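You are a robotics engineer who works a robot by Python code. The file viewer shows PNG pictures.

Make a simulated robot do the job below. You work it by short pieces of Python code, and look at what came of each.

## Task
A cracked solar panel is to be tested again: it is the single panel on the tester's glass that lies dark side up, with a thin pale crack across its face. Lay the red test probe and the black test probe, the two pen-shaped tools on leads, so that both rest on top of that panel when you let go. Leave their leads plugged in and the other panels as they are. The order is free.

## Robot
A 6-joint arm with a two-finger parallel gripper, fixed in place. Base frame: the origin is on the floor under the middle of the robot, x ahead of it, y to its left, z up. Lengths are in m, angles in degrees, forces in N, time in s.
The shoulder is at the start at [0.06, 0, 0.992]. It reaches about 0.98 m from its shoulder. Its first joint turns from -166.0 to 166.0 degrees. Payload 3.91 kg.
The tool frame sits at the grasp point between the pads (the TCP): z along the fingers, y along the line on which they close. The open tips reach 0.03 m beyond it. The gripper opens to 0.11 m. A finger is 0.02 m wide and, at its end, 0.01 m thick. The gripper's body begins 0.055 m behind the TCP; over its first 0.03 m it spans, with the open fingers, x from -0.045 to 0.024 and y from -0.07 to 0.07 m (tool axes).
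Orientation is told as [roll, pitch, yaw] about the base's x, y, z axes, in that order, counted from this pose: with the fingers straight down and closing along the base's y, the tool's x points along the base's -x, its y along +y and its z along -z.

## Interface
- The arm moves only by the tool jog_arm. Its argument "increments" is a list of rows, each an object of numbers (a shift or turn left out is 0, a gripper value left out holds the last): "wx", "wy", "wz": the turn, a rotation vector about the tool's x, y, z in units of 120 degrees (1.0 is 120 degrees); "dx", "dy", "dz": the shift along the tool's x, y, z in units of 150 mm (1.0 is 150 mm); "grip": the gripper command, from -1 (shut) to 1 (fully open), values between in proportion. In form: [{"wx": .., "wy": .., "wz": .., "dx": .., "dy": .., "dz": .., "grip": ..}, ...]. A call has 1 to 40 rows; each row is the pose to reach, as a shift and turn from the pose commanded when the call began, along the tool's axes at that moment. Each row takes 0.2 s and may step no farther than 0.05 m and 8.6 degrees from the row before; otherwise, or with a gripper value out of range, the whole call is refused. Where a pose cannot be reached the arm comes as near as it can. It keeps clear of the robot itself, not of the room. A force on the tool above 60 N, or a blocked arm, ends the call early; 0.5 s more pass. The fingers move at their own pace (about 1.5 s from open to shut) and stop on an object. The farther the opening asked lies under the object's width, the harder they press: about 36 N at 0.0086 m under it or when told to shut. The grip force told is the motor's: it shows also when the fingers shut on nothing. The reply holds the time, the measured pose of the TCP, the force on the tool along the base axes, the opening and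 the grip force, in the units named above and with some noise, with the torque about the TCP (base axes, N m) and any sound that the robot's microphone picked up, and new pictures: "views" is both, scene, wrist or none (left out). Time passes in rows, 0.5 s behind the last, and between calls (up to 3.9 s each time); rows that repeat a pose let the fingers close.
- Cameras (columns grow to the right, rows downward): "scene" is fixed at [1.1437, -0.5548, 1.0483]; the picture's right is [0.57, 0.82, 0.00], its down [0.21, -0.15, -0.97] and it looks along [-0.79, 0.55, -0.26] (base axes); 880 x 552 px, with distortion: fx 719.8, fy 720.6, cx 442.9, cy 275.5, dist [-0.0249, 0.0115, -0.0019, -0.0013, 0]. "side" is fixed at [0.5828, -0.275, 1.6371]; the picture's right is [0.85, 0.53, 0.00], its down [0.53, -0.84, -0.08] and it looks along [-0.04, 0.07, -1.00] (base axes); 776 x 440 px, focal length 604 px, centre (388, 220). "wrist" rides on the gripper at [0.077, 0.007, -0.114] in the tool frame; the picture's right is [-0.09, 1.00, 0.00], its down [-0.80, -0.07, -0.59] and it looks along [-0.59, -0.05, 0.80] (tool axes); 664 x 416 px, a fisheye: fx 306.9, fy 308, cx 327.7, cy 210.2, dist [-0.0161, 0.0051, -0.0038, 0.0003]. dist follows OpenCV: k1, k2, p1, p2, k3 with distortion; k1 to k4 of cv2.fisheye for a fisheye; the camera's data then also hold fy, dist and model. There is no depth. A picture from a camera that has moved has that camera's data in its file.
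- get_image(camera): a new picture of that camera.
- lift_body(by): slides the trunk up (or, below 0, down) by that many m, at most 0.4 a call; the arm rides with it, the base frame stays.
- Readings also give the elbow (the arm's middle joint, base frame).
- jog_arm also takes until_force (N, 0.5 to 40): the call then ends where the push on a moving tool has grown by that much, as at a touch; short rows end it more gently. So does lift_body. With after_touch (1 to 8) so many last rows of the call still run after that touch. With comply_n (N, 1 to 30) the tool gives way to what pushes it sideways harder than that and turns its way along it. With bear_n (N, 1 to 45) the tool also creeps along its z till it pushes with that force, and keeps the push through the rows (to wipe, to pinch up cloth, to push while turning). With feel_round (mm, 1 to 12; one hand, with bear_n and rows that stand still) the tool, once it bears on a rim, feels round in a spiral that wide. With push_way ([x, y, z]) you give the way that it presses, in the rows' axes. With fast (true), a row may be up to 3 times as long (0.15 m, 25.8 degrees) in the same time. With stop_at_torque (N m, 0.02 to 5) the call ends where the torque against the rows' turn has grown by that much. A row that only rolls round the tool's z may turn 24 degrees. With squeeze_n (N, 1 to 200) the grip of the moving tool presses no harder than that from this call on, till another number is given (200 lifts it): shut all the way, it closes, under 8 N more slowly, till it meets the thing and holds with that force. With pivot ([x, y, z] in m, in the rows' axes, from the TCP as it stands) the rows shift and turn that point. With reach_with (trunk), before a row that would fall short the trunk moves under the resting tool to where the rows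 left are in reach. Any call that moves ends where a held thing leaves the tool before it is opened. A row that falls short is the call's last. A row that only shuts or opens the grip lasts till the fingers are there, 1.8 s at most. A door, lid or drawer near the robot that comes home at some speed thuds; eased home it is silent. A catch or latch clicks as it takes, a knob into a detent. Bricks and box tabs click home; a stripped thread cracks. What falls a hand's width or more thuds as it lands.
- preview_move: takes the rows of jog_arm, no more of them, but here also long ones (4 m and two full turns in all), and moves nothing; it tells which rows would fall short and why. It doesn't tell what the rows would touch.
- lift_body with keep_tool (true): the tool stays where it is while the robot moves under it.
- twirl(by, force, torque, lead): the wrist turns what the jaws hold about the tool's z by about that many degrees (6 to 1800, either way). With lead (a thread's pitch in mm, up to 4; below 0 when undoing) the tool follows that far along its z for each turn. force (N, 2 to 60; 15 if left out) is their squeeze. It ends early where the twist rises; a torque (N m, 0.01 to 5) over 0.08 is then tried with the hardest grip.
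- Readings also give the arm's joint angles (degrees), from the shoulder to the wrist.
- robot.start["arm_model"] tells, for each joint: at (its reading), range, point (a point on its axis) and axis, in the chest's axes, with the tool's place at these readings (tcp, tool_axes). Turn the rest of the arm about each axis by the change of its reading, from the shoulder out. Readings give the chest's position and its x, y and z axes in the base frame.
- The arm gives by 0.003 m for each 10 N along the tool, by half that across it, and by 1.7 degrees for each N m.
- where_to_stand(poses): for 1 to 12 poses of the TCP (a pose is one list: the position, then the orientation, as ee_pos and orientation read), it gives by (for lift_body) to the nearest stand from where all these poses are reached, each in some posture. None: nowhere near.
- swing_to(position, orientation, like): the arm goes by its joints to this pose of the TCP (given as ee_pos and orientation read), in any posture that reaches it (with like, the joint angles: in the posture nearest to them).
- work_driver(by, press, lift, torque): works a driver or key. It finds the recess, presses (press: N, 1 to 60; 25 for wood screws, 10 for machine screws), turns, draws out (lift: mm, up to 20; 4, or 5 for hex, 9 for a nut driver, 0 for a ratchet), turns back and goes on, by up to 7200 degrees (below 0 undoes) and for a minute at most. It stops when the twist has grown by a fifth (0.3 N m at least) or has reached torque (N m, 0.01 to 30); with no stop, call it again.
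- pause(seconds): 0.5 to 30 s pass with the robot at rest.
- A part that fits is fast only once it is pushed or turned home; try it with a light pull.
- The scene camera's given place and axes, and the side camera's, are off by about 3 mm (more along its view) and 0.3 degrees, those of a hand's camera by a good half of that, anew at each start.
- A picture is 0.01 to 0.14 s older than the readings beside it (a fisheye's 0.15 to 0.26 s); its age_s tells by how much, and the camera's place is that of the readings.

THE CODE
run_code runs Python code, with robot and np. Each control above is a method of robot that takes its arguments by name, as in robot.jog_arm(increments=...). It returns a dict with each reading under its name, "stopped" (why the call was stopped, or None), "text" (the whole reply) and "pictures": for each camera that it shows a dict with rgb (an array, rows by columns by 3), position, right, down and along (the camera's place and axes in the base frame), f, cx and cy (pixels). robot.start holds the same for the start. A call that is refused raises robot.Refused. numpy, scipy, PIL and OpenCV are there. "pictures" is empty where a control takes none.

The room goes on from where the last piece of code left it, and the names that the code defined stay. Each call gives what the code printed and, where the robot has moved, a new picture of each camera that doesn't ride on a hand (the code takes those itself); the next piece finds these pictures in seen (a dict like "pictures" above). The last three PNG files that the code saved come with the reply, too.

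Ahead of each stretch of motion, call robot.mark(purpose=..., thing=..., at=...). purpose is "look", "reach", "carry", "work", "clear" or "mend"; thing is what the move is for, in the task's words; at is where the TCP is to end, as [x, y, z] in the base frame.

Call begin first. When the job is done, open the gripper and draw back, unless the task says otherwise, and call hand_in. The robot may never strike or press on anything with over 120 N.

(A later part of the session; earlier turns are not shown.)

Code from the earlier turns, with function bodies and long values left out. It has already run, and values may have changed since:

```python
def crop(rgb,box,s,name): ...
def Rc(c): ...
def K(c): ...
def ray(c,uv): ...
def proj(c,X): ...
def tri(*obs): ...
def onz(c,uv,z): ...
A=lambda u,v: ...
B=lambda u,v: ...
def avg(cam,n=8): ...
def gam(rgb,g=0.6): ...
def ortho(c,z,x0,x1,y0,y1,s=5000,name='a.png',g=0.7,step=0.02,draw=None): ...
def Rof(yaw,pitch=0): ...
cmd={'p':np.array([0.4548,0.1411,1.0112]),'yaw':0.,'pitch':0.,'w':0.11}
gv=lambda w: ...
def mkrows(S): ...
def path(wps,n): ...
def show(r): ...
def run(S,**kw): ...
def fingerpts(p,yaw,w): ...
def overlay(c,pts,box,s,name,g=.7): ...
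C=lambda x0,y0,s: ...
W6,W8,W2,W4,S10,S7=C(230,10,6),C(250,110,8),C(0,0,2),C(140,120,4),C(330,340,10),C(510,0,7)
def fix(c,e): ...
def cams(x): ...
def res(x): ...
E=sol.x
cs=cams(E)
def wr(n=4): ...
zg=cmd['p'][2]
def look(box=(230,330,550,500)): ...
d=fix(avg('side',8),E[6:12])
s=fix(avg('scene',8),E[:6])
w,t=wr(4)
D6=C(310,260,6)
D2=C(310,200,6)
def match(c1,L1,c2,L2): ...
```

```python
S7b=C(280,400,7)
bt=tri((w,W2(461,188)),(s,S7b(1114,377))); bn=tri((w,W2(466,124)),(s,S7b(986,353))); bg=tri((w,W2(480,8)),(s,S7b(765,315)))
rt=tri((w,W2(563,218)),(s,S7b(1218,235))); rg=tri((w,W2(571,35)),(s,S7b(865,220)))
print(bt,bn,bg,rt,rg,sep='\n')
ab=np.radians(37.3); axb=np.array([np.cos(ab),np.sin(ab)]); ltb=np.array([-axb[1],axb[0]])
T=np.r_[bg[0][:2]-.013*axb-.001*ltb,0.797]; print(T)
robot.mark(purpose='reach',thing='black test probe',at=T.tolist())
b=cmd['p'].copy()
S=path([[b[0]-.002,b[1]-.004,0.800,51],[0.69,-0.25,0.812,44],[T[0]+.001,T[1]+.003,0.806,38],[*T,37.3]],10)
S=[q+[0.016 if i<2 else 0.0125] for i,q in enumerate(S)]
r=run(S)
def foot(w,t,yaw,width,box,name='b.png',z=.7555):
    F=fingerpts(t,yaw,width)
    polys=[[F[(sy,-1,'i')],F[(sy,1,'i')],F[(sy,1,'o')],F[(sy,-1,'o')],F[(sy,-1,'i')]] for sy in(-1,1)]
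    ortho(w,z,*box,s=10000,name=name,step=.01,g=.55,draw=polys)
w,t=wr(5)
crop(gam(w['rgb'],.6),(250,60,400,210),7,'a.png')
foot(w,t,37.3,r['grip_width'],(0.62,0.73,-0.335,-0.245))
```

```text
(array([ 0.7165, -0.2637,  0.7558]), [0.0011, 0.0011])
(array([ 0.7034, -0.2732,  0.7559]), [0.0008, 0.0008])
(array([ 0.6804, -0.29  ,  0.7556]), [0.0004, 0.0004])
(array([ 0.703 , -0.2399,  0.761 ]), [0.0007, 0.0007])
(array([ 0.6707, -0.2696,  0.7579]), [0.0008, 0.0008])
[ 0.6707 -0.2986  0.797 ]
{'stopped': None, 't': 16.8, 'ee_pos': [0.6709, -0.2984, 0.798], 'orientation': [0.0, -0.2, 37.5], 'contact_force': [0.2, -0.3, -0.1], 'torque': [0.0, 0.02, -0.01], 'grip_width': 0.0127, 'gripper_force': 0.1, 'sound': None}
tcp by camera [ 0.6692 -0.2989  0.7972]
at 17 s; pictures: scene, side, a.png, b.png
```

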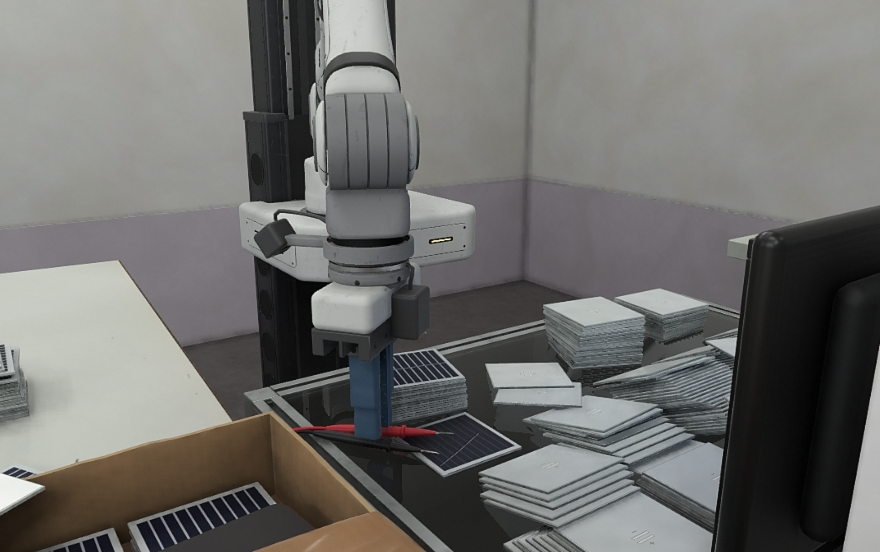

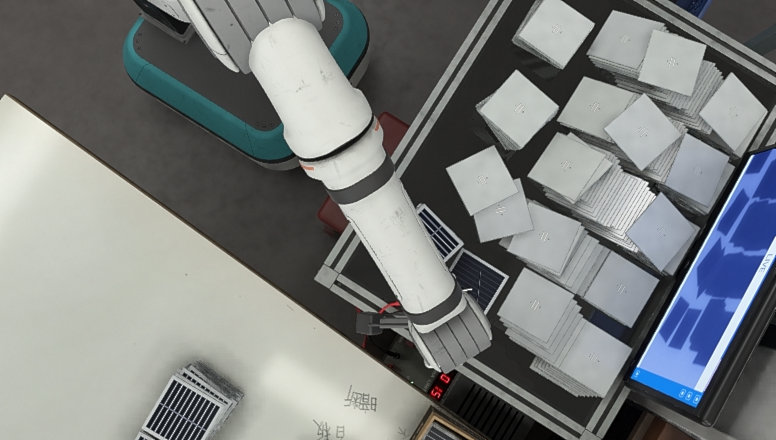

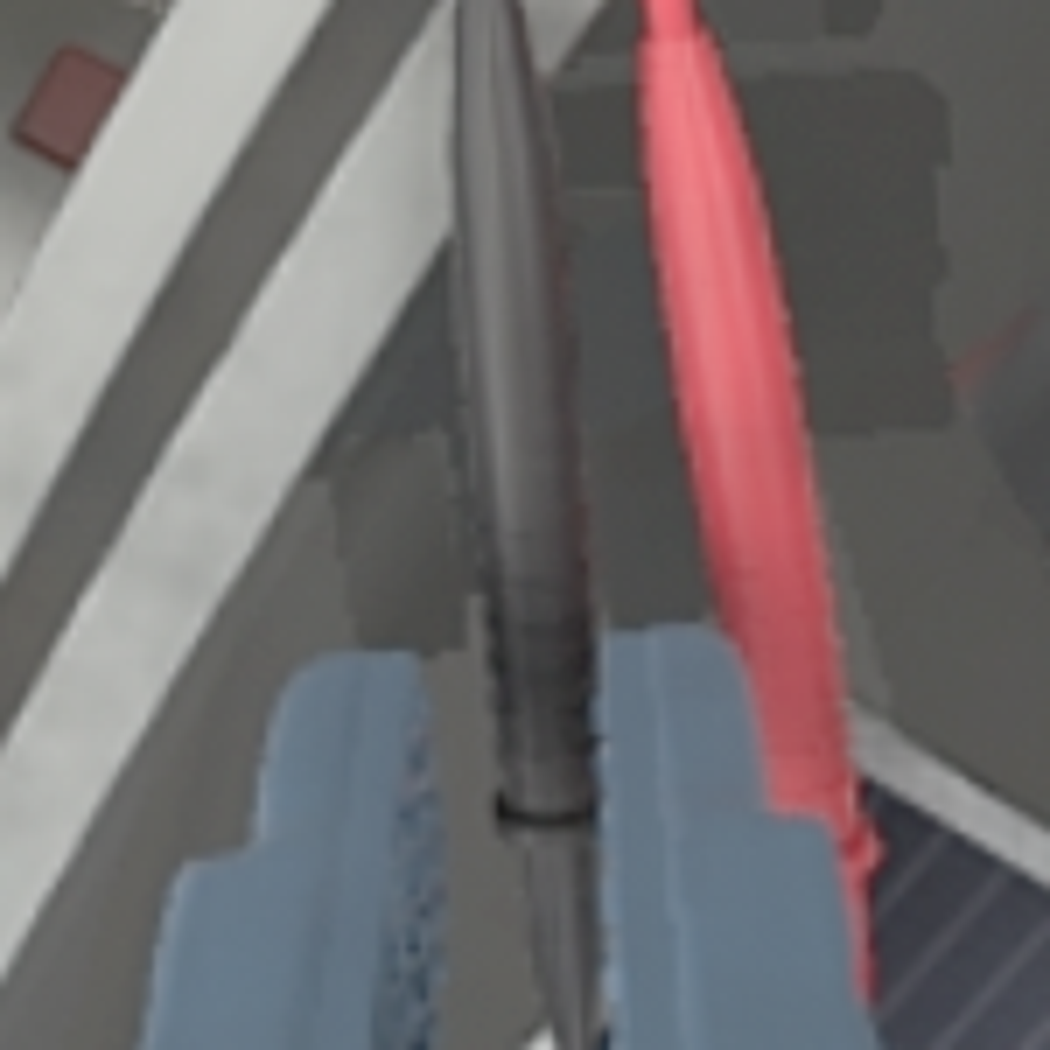

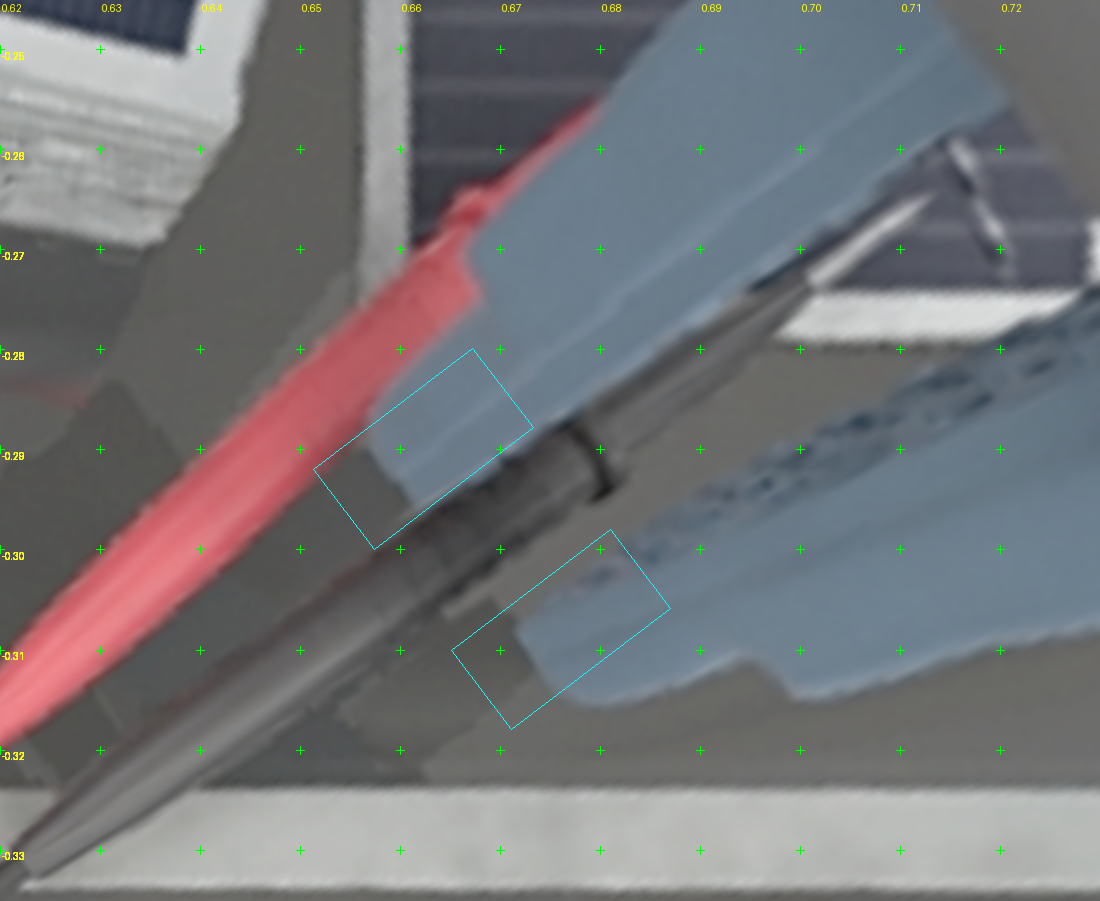

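```python
b=cmd['p'].copy(); T=np.r_[b[:2]-.001*axb+.0003*ltb,0.7820]
robot.mark(purpose='reach',thing='black test probe',at=T.tolist())
r=run(path([[*T,37.3]],5),until_force=3)
if not r['stopped']:
    r=run([[*cmd['p'],37.3,0,0.0]],squeeze_n=20)
w,t=wr(4)
crop(gam(w['rgb'],.6),(130,0,530,260),3,'a.png')
foot(w,t,37.3,r['grip_width'],(0.59,0.73,-0.375,-0.245))
```

```text
{'stopped': None, 't': 18.2, 'ee_pos': [0.6706, -0.2972, 0.7831], 'orientation': [0.0, -0.2, 37.5], 'contact_force': [-0.7, -0.3, 0.2], 'torque': [-0.01, -0.01, 0.01], 'grip_width': 0.0127, 'gripper_force': 0.1, 'sound': None}
{'stopped': None, 't': 19.0, 'ee_pos': [0.6702, -0.2967, 0.7832], 'orientation': [0.0, -0.1, 37.5], 'contact_force': [-0.4, 0.1, 0.0], 'torque': [-0.02, -0.01, 0.0], 'grip_width': 0.0078, 'gripper_force': 23.8, 'sound': None}
tcp by camera [ 0.6686 -0.2995  0.782 ]
at 19 s; pictures: scene, side, a.png, b.png
```

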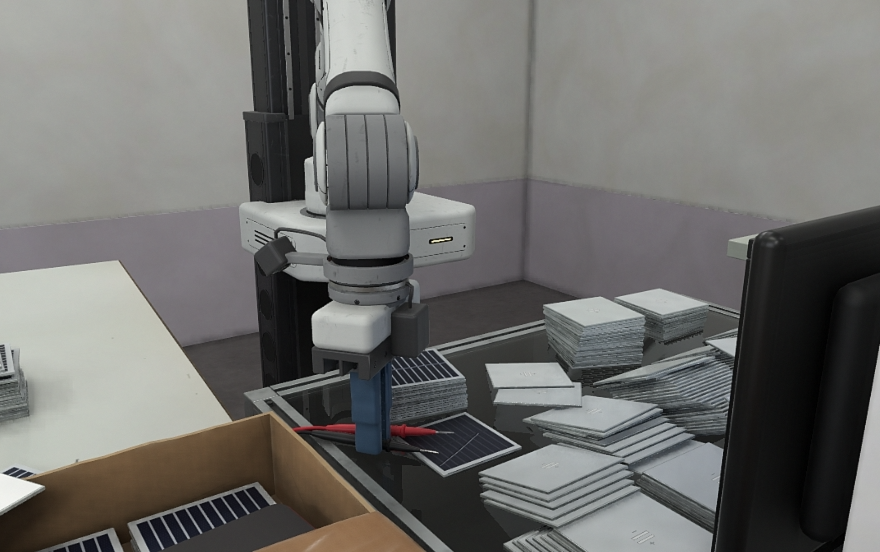

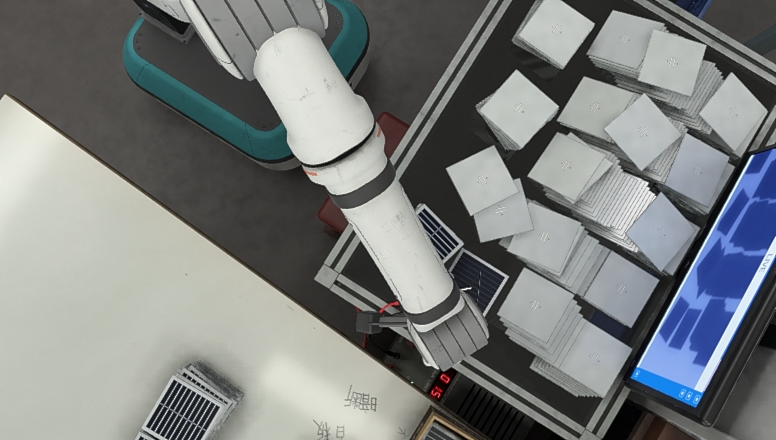

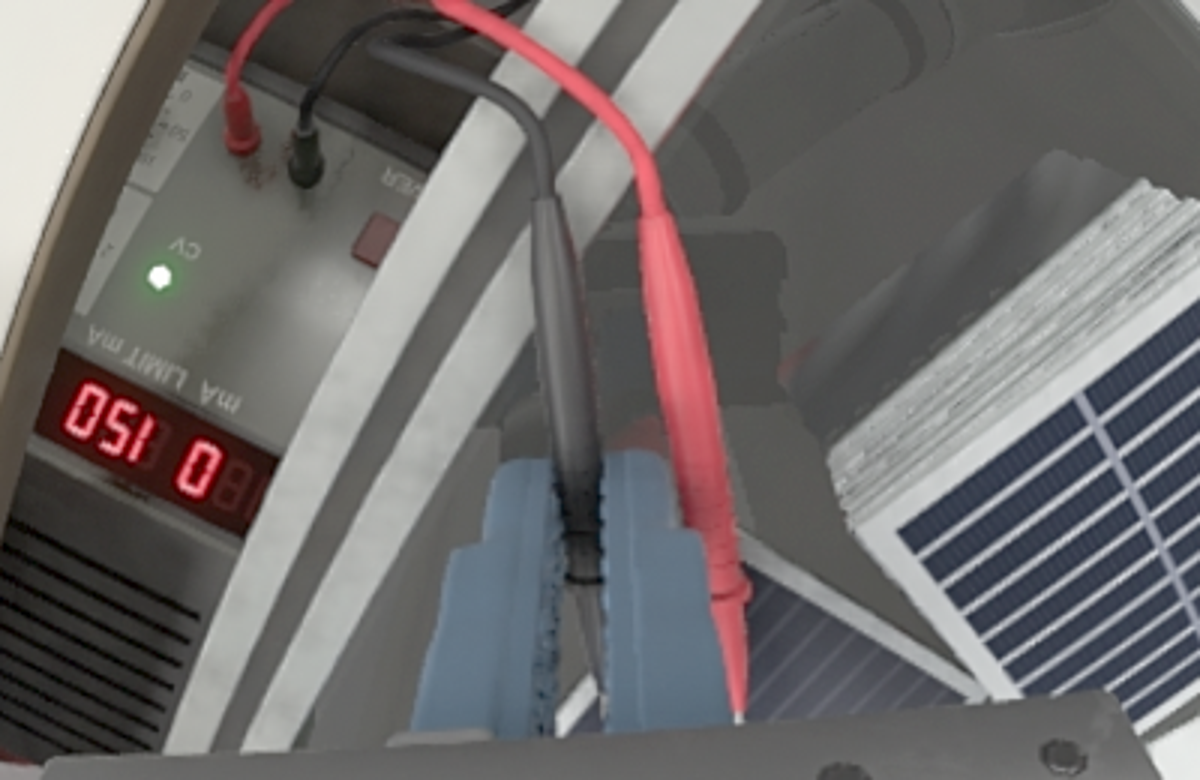

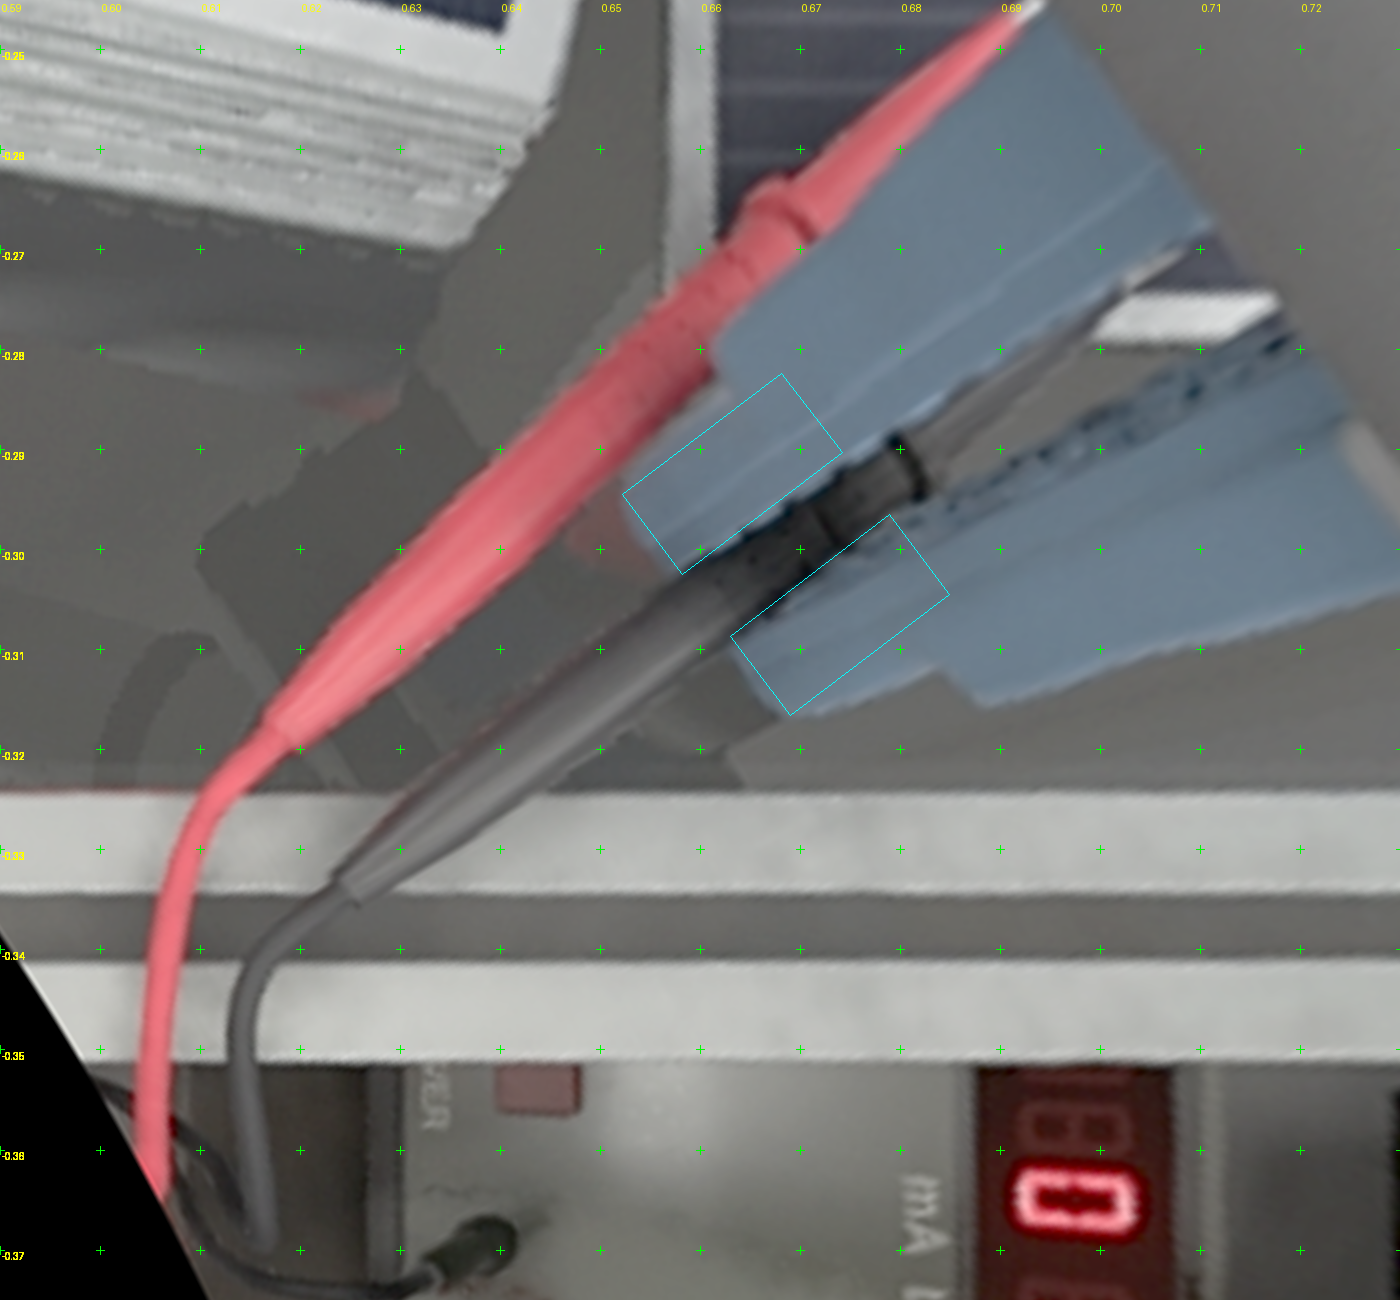

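```python
zb=cmd['p'][2]; b=cmd['p'].copy()
robot.mark(purpose='carry',thing='black test probe',at=[0.718,-0.249,zb+.002])
r=run(path([[b[0]+.003,b[1]+.001,zb+.011,38],[0.699,-0.282,zb+.016,54],[0.718,-0.266,zb+.015,69],[0.718,-0.251,zb+.010,72],[0.718,-0.249,zb+.006,72]],13))
def look2(yaw,width):
    w,t=wr(3); crop(gam(w['rgb'],.6),(100,0,530,260),3,'a.png')
    s=fix(avg('scene',4),E[:6]); crop(gam(s['rgb'],.6),(280,385,540,495),5,'c.png')
    F=fingerpts(t,yaw,width)
    polys=[[F[(sy,-1,'i')],F[(sy,1,'i')],F[(sy,1,'o')],F[(sy,-1,'o')],F[(sy,-1,'i')]] for sy in(-1,1)]
    ortho(w,.7565,0.59,0.76,-0.375,-0.19,s=6000,name='b.png',step=.01,g=.55,draw=polys); return w,s,t
w,s,t=look2(72,r['grip_width'])
```

```text
{'stopped': 'stopped in row 10: the held thing left the tool; the commanded pose is now the measured one', 't': 21.2, 'ee_pos': [0.7184, -0.2639, 0.7982], 'orientation': [0.2, 0.1, 69.3], 'contact_force': [0.5, 0.3, -0.9], 'torque': [-0.02, -0.02, -0.01], 'grip_width': 0.0, 'gripper_force': 28.2, 'sound': None}
t: 21.2
ee_pos: [0.7184, -0.2639, 0.7982]
orientation: [0.2, 0.1, 69.3]
contact_force: [0.5, 0.3, -0.9]
torque: [-0.02, -0.02, -0.01]
grip_width: 0.0
gripper_force: 28.2
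joint angles: [21.8, 61.2, 0.0, 58.2, -0.2, 60.7, -91.1]
elbow: [0.4016, -0.1367, 1.155]
joints allow a turn about the tool's z of: [260.0, -80.0]
trunk travel left (down, up): [-0.417, 0.193]
chest position: [0.0001, 0.001, 0.991]
chest axes: [[1.0, 0.0, -0.0005], [0.0, 1.0, 0.0001], [0.0005, -0.0001, 1.0]]
stopped in row 10: the held thing left the tool; the commanded pose is now the measured one
tcp by camera [ 0.719  -0.2661  0.7972]
at 21 s; pictures: scene, side, a.png, c.png, b.png
```

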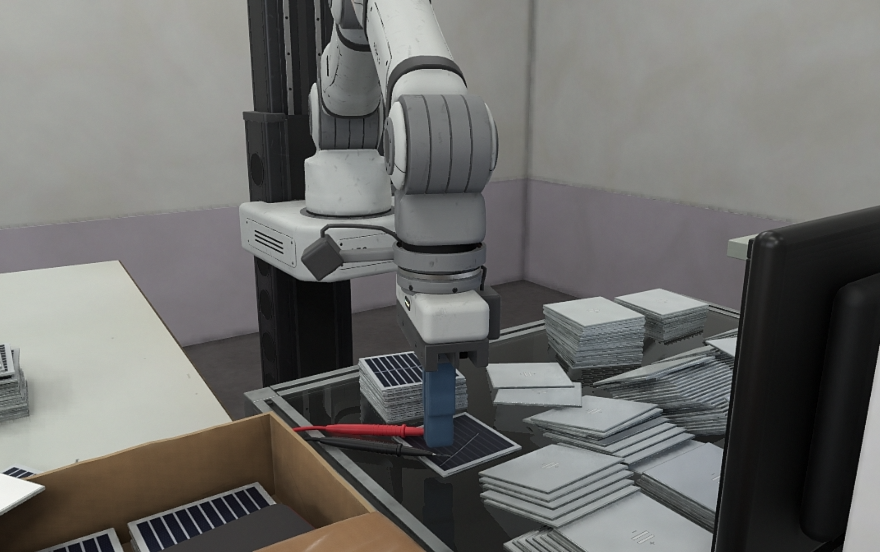

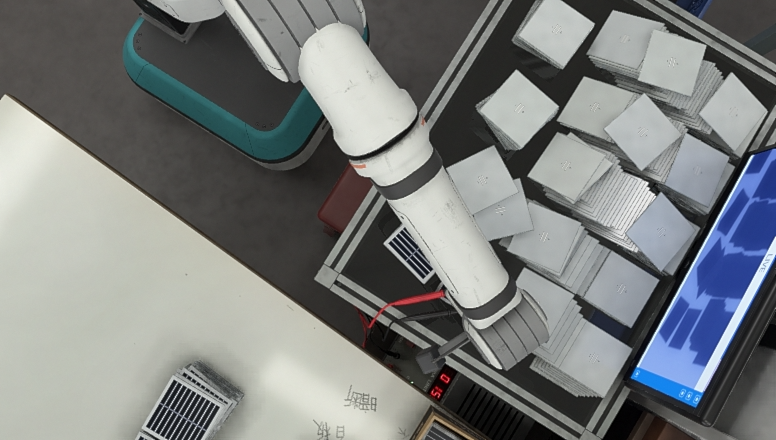

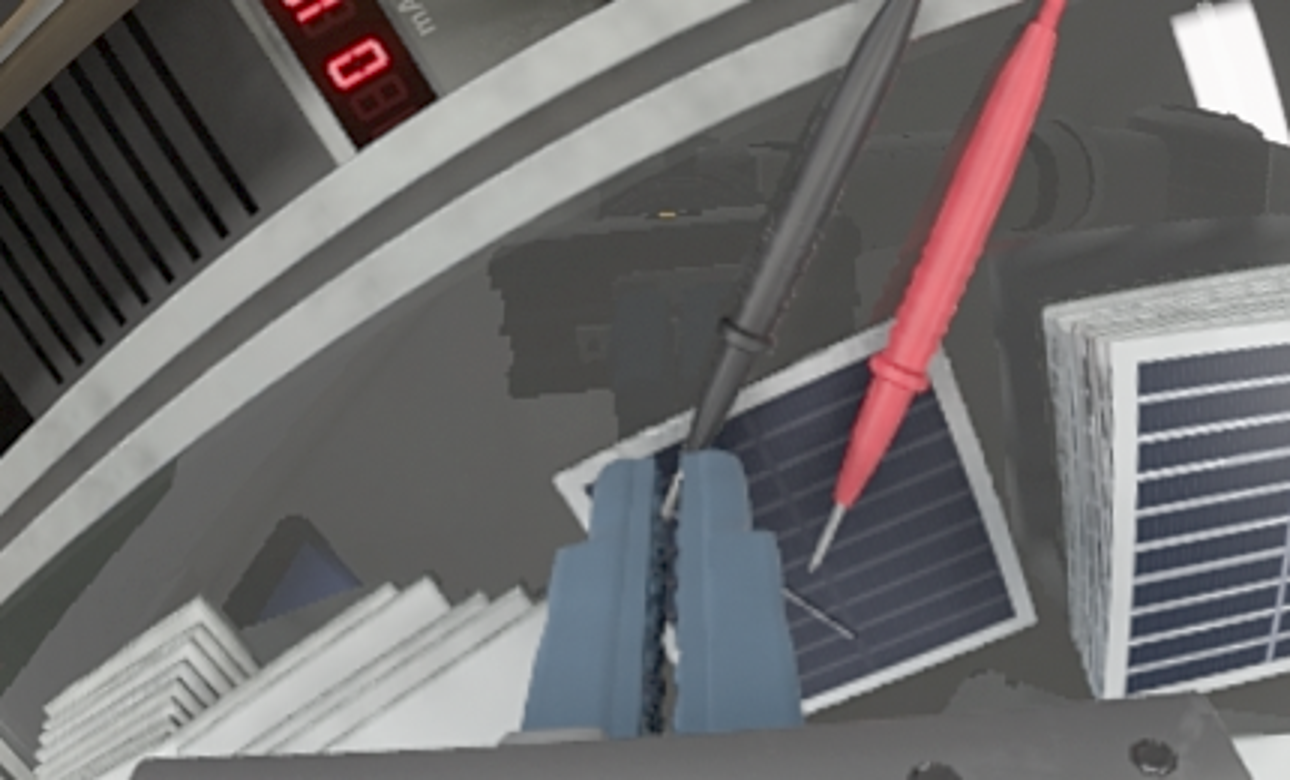

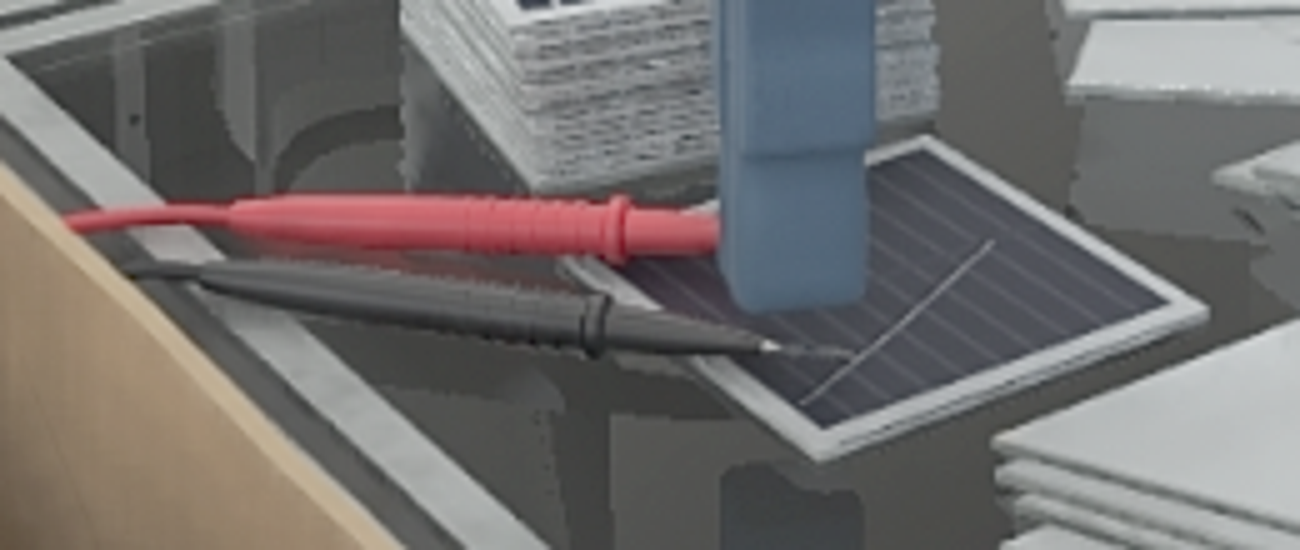

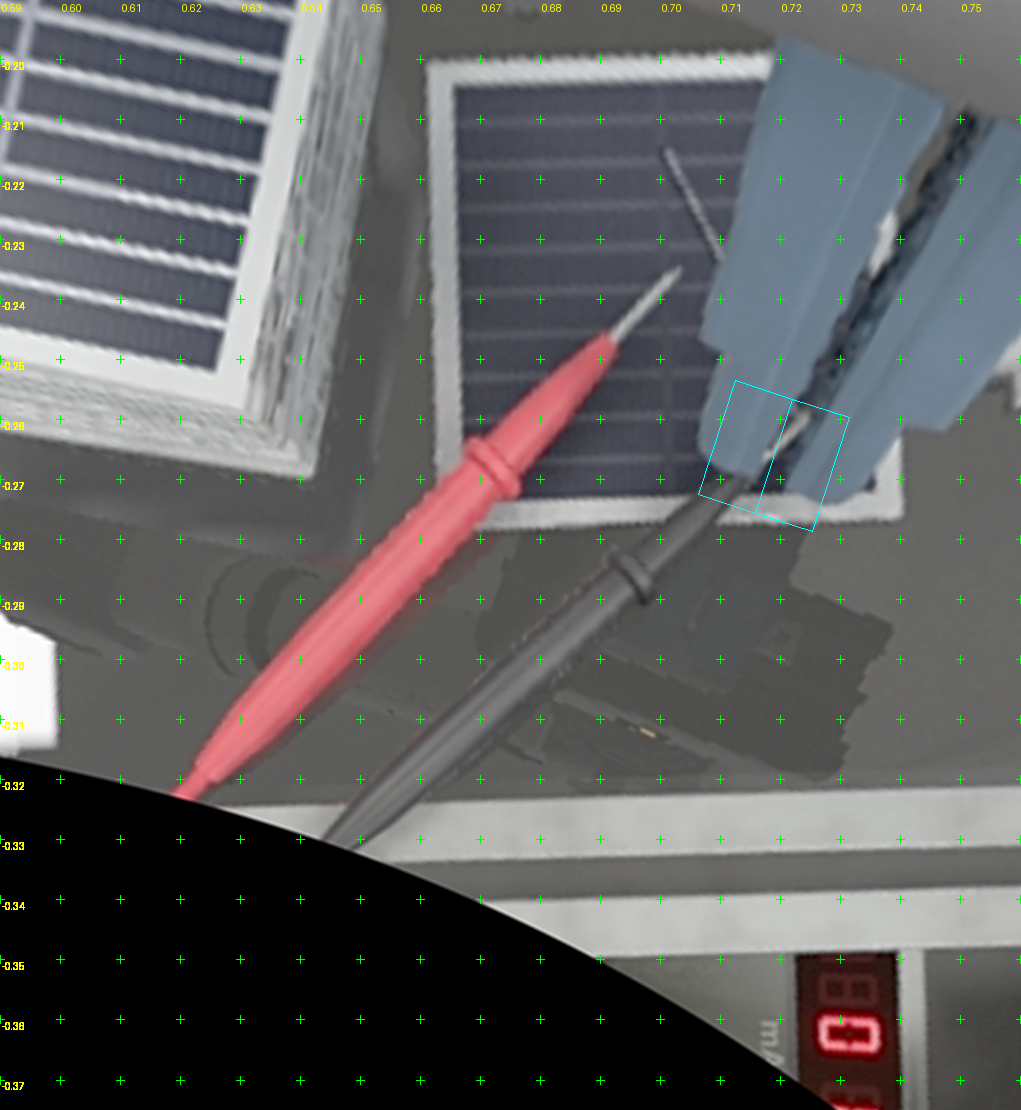

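```python
d=fix(avg('side',10),E[6:12]); s=fix(avg('scene',8),E[:6]); w,t=wr(4)
ortho(d,.754,0.53,0.76,-0.42,-0.23,s=6000,name='a.png',g=.5,step=.01)
crop(gam(w['rgb'],.6),(0,0,664,416),2,'b.png')
F=fingerpts(t,69.3,0.0)
overlay(s,list(F.values()),(370,400,490,520),9,'c.png',g=.5)
```

```text
tcp by camera [ 0.719  -0.2661  0.7972]
at 21 s; pictures: a.png, b.png, c.png
```

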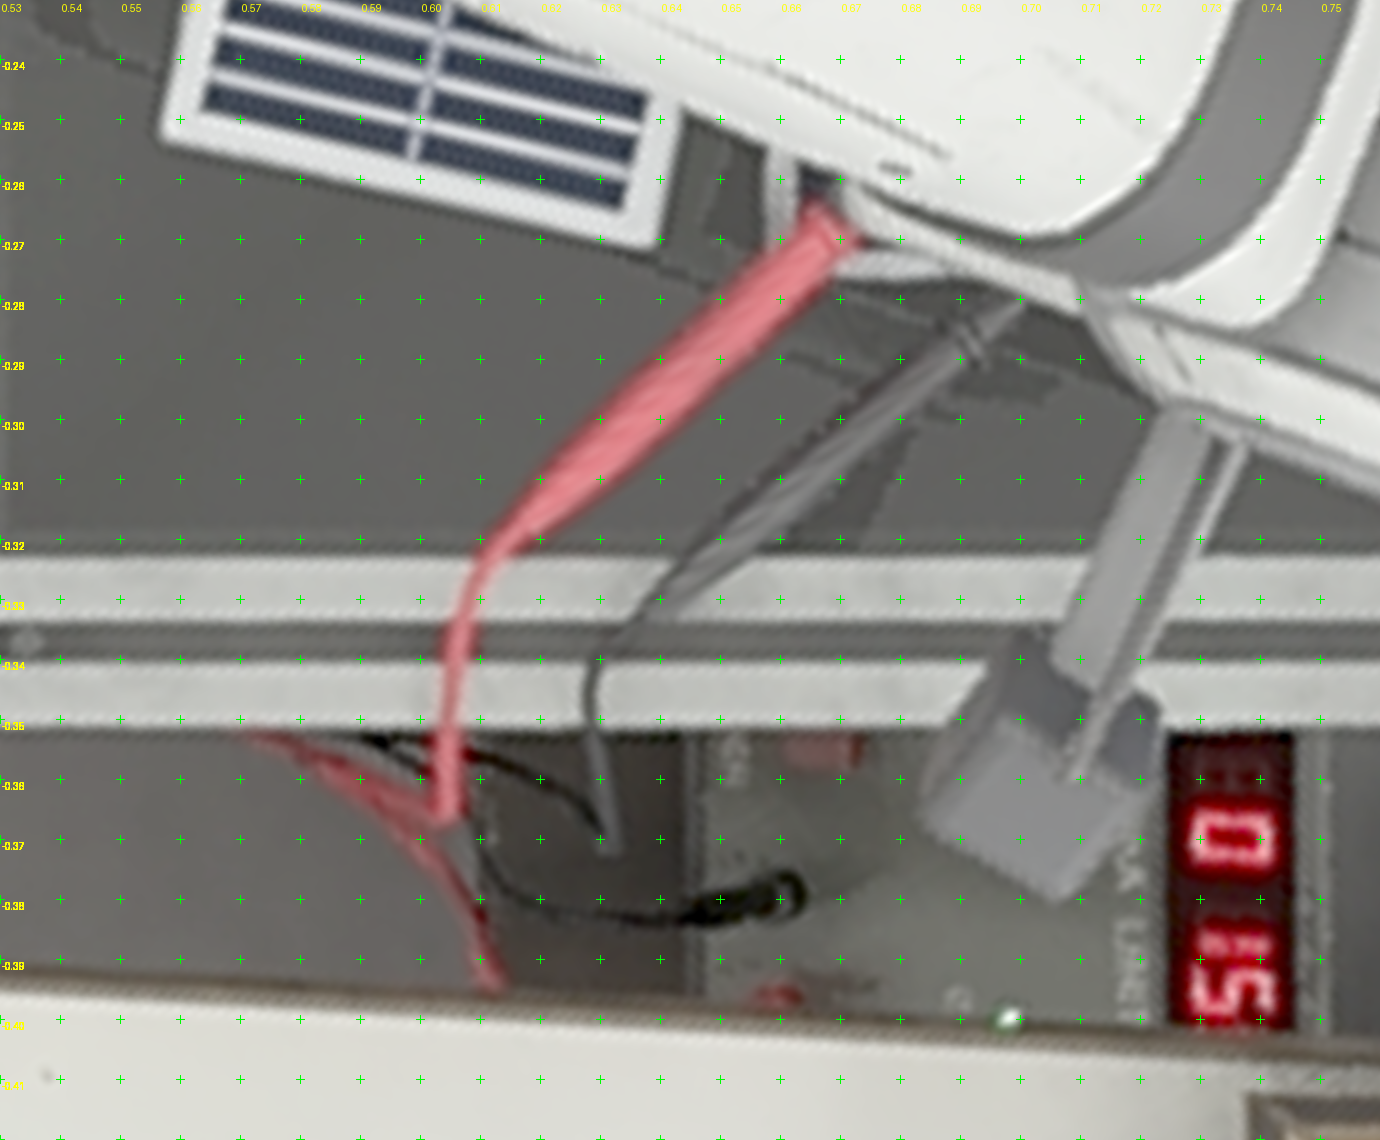

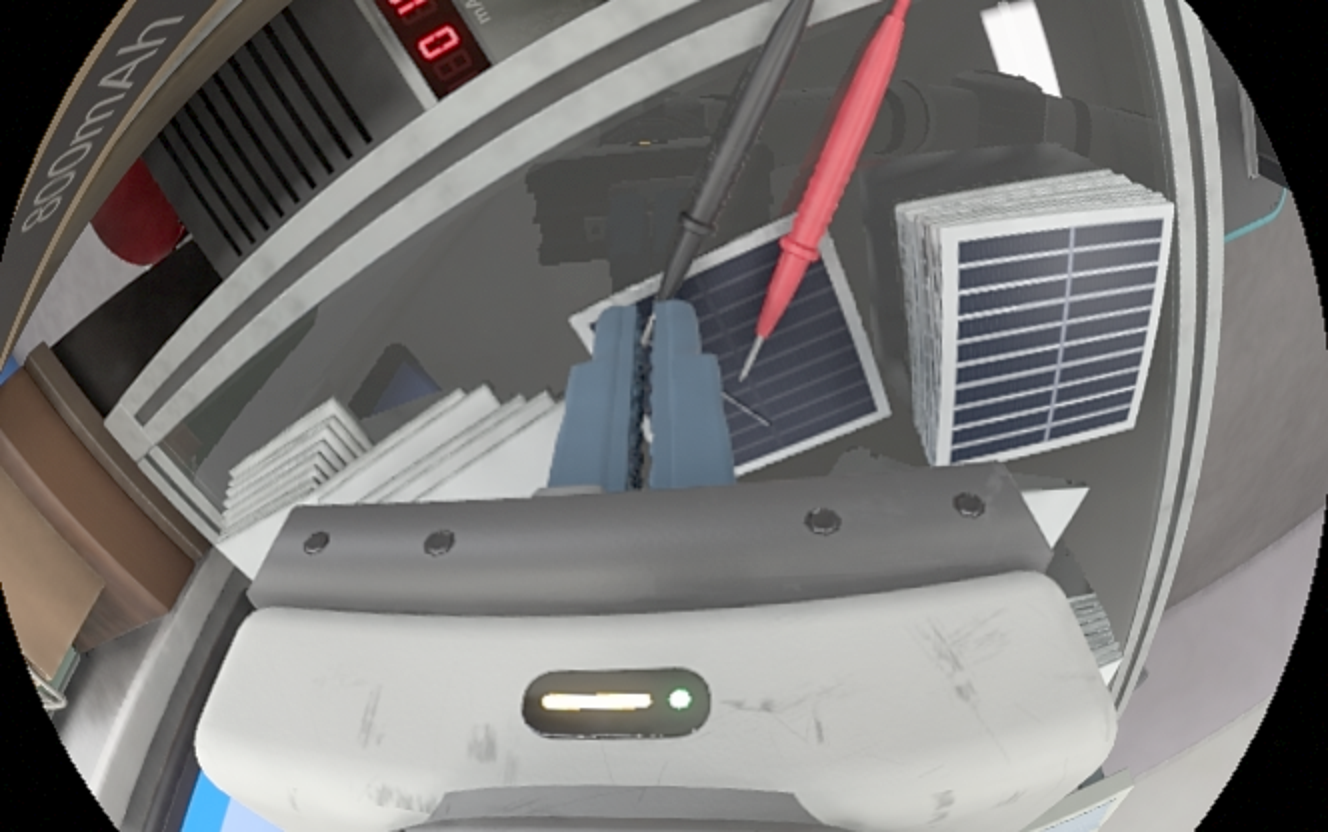

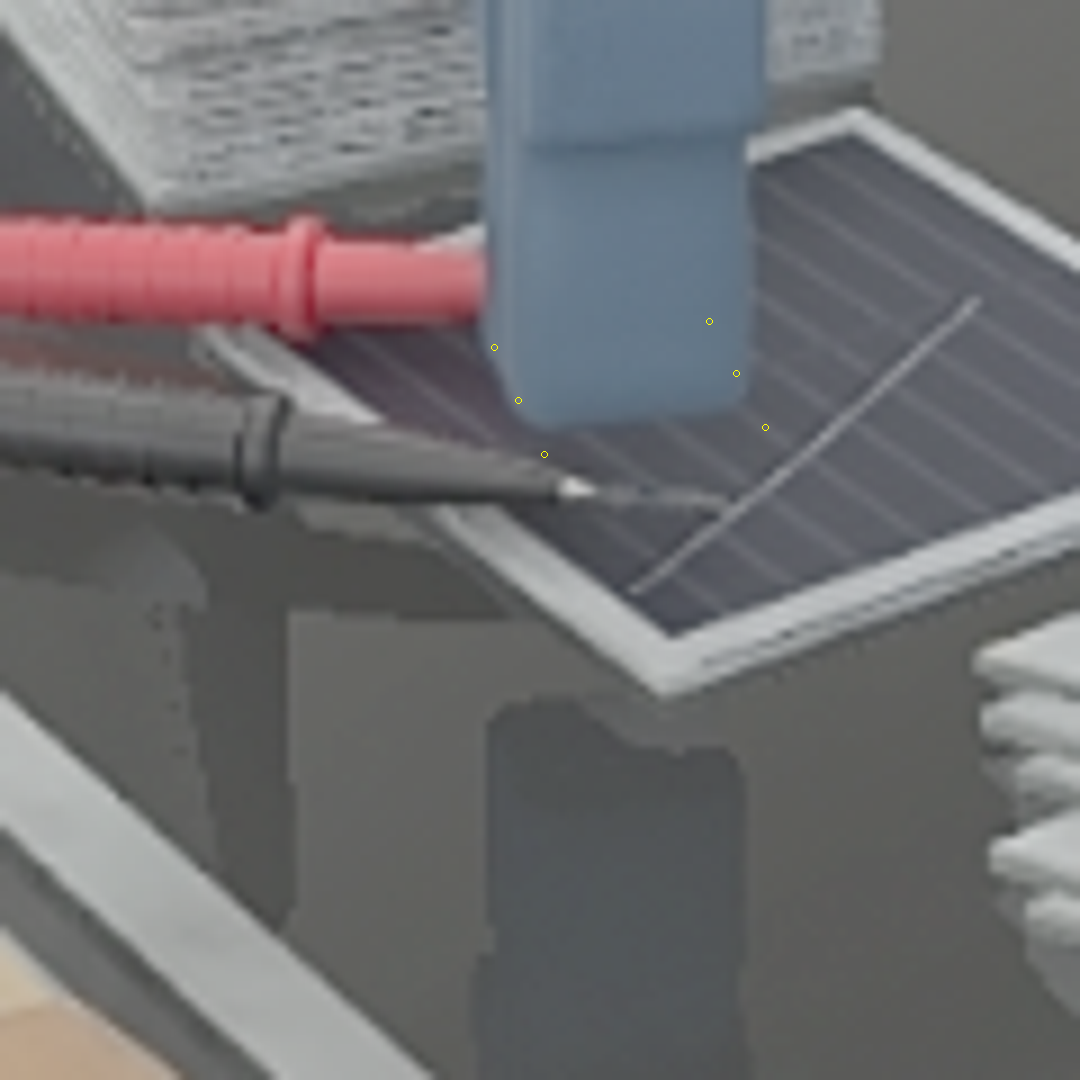

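```python
S9=C(370,400,9)
print(tri((w,W2(697,224)),(s,S9(262,452))),tri((w,W2(800,249)),(s,S9(305,278))))
ab=np.radians(41.5); axb=np.array([np.cos(ab),np.sin(ab)]); ltb=np.array([-axb[1],axb[0]])
T=np.r_[np.array([0.6935,-0.2875])-.019*axb,0.796]; print(T)
robot.mark(purpose='mend',thing='black test probe',at=T.tolist())
cmd.update(p=np.array([0.7188,-0.2655,0.7975]),yaw=69.3,pitch=0)
S=[q+[0.018] for q in path([[0.698,-0.284,0.803,54],[*T,41.5]],8)]
r=run(S)
w,t=wr(1); w,t=wr(4)
crop(gam(w['rgb'],.6),(250,60,400,210),6,'a.png')
foot(w,t,r['orientation'][2],r['grip_width'],(0.62,0.73,-0.335,-0.245))
```

```text
(array([ 0.6945, -0.2878,  0.7572]), [0.0016, 0.0016]) (array([ 0.6719, -0.27  ,  0.7594]), [0.0009, 0.0009])
[ 0.6793 -0.3001  0.796 ]
{'stopped': None, 't': 23.2, 'ee_pos': [0.6787, -0.3006, 0.7962], 'orientation': [0.1, 0.1, 41.6], 'contact_force': [1.2, 0.4, 0.1], 'torque': [-0.02, 0.02, 0.01], 'grip_width': 0.018, 'gripper_force': 0.1, 'sound': None}
tcp by camera [ 0.6785 -0.303   0.7959]
tcp by camera [ 0.6785 -0.303   0.7959]
at 23 s; pictures: scene, side, a.png, b.png
```

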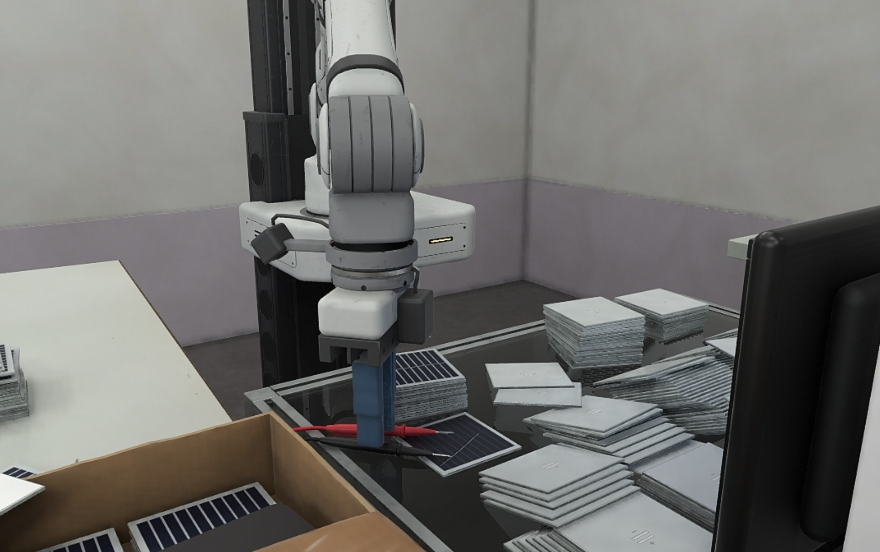

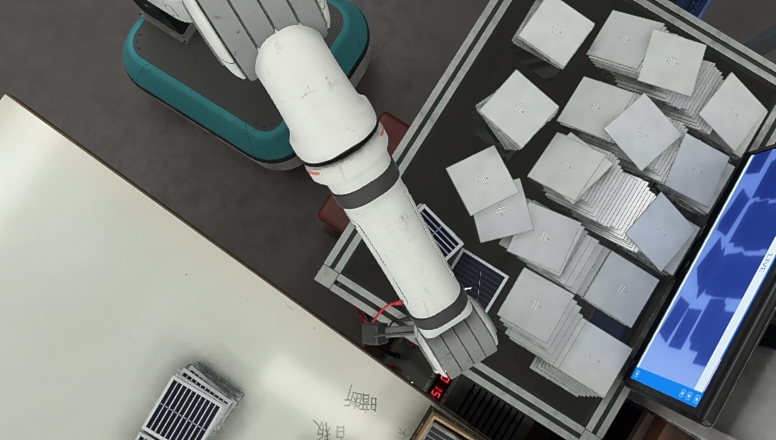

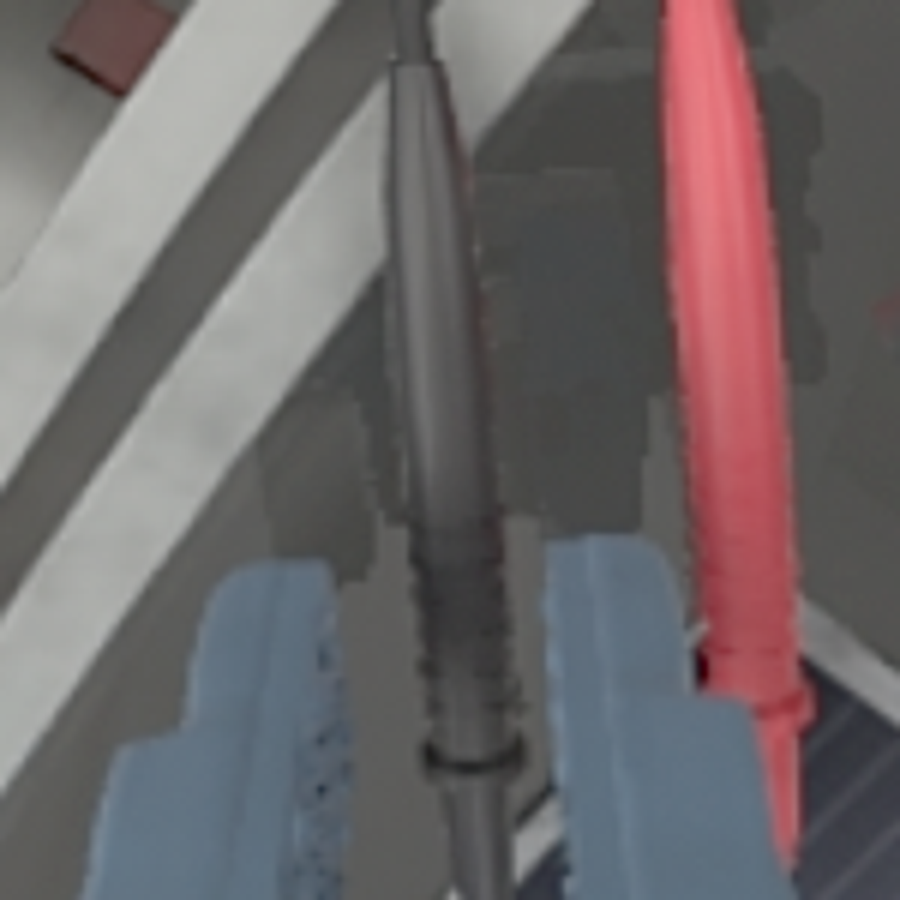

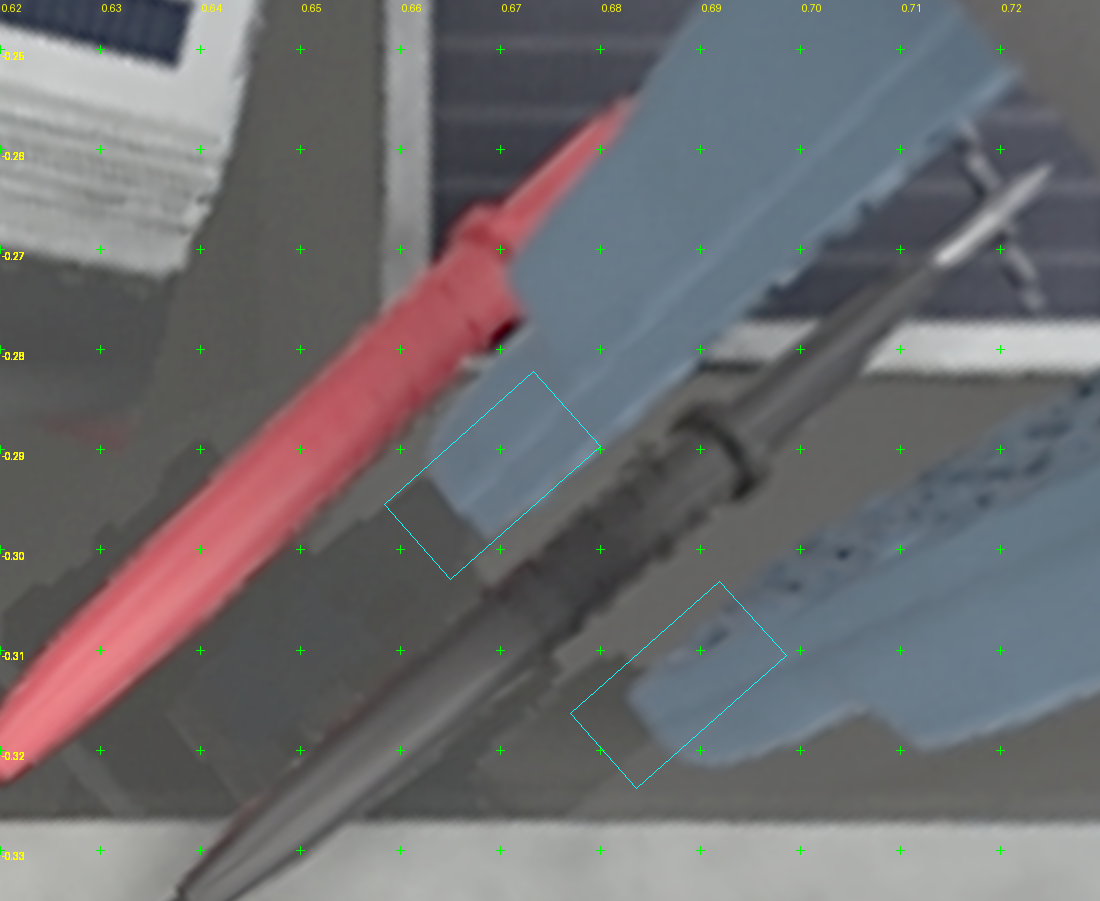

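```python
b=cmd['p'].copy(); xy=b[:2]+.0012*ltb
robot.mark(purpose='mend',thing='black test probe',at=[*xy,0.780])
S=[[*(b[:2]+.0006*ltb),0.792,41.5,0]]+[[*xy,z,41.5,0] for z in(0.7875,0.784,0.782,0.7808,0.7796,0.7784,0.7772,0.776)]
r=run(S,until_force=2.5)
print(cmd)
```

```text
{'stopped': "stopped in row 9: the force on the tool changed by as much as was asked; the commanded pose now lies on the row's line, as far along as the tool got", 't': 25.5, 'ee_pos': [0.6774, -0.2999, 0.7801], 'orientation': [0.1, 0.1, 41.7], 'contact_force': [0.4, -0.1, 1.0], 'torque': [0.01, -0.03, -0.01], 'grip_width': 0.018, 'gripper_force': 0.0, 'sound': None}
t: 25.5
ee_pos: [0.6774, -0.2999, 0.7801]
orientation: [0.1, 0.1, 41.7]
contact_force: [0.4, -0.1, 1.0]
torque: [0.01, -0.03, -0.01]
grip_width: 0.018
gripper_force: 0.0
joint angles: [25.8, 58.9, 0.0, 66.1, -0.1, 55.1, -67.6]
elbow: [0.3852, -0.1583, 1.1682]
joints allow a turn about the tool's z of: [240.0, -100.0]
trunk travel left (down, up): [-0.417, 0.193]
chest position: [-0.0003, 0.001, 0.991]
chest axes: [[1.0, 0.0, -0.0001], [0.0, 1.0, 0.0], [0.0001, 0.0, 1.0]]
stopped in row 9: the force on the tool changed by as much as was asked; the commanded pose now lies on the row's line, as far along as the tool got
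{'p': array([ 0.6774, -0.2999,  0.7801]), 'yaw': 41.7, 'pitch': 0.1, 'w': 0.11}
at 25 s; pictures: scene, side
```

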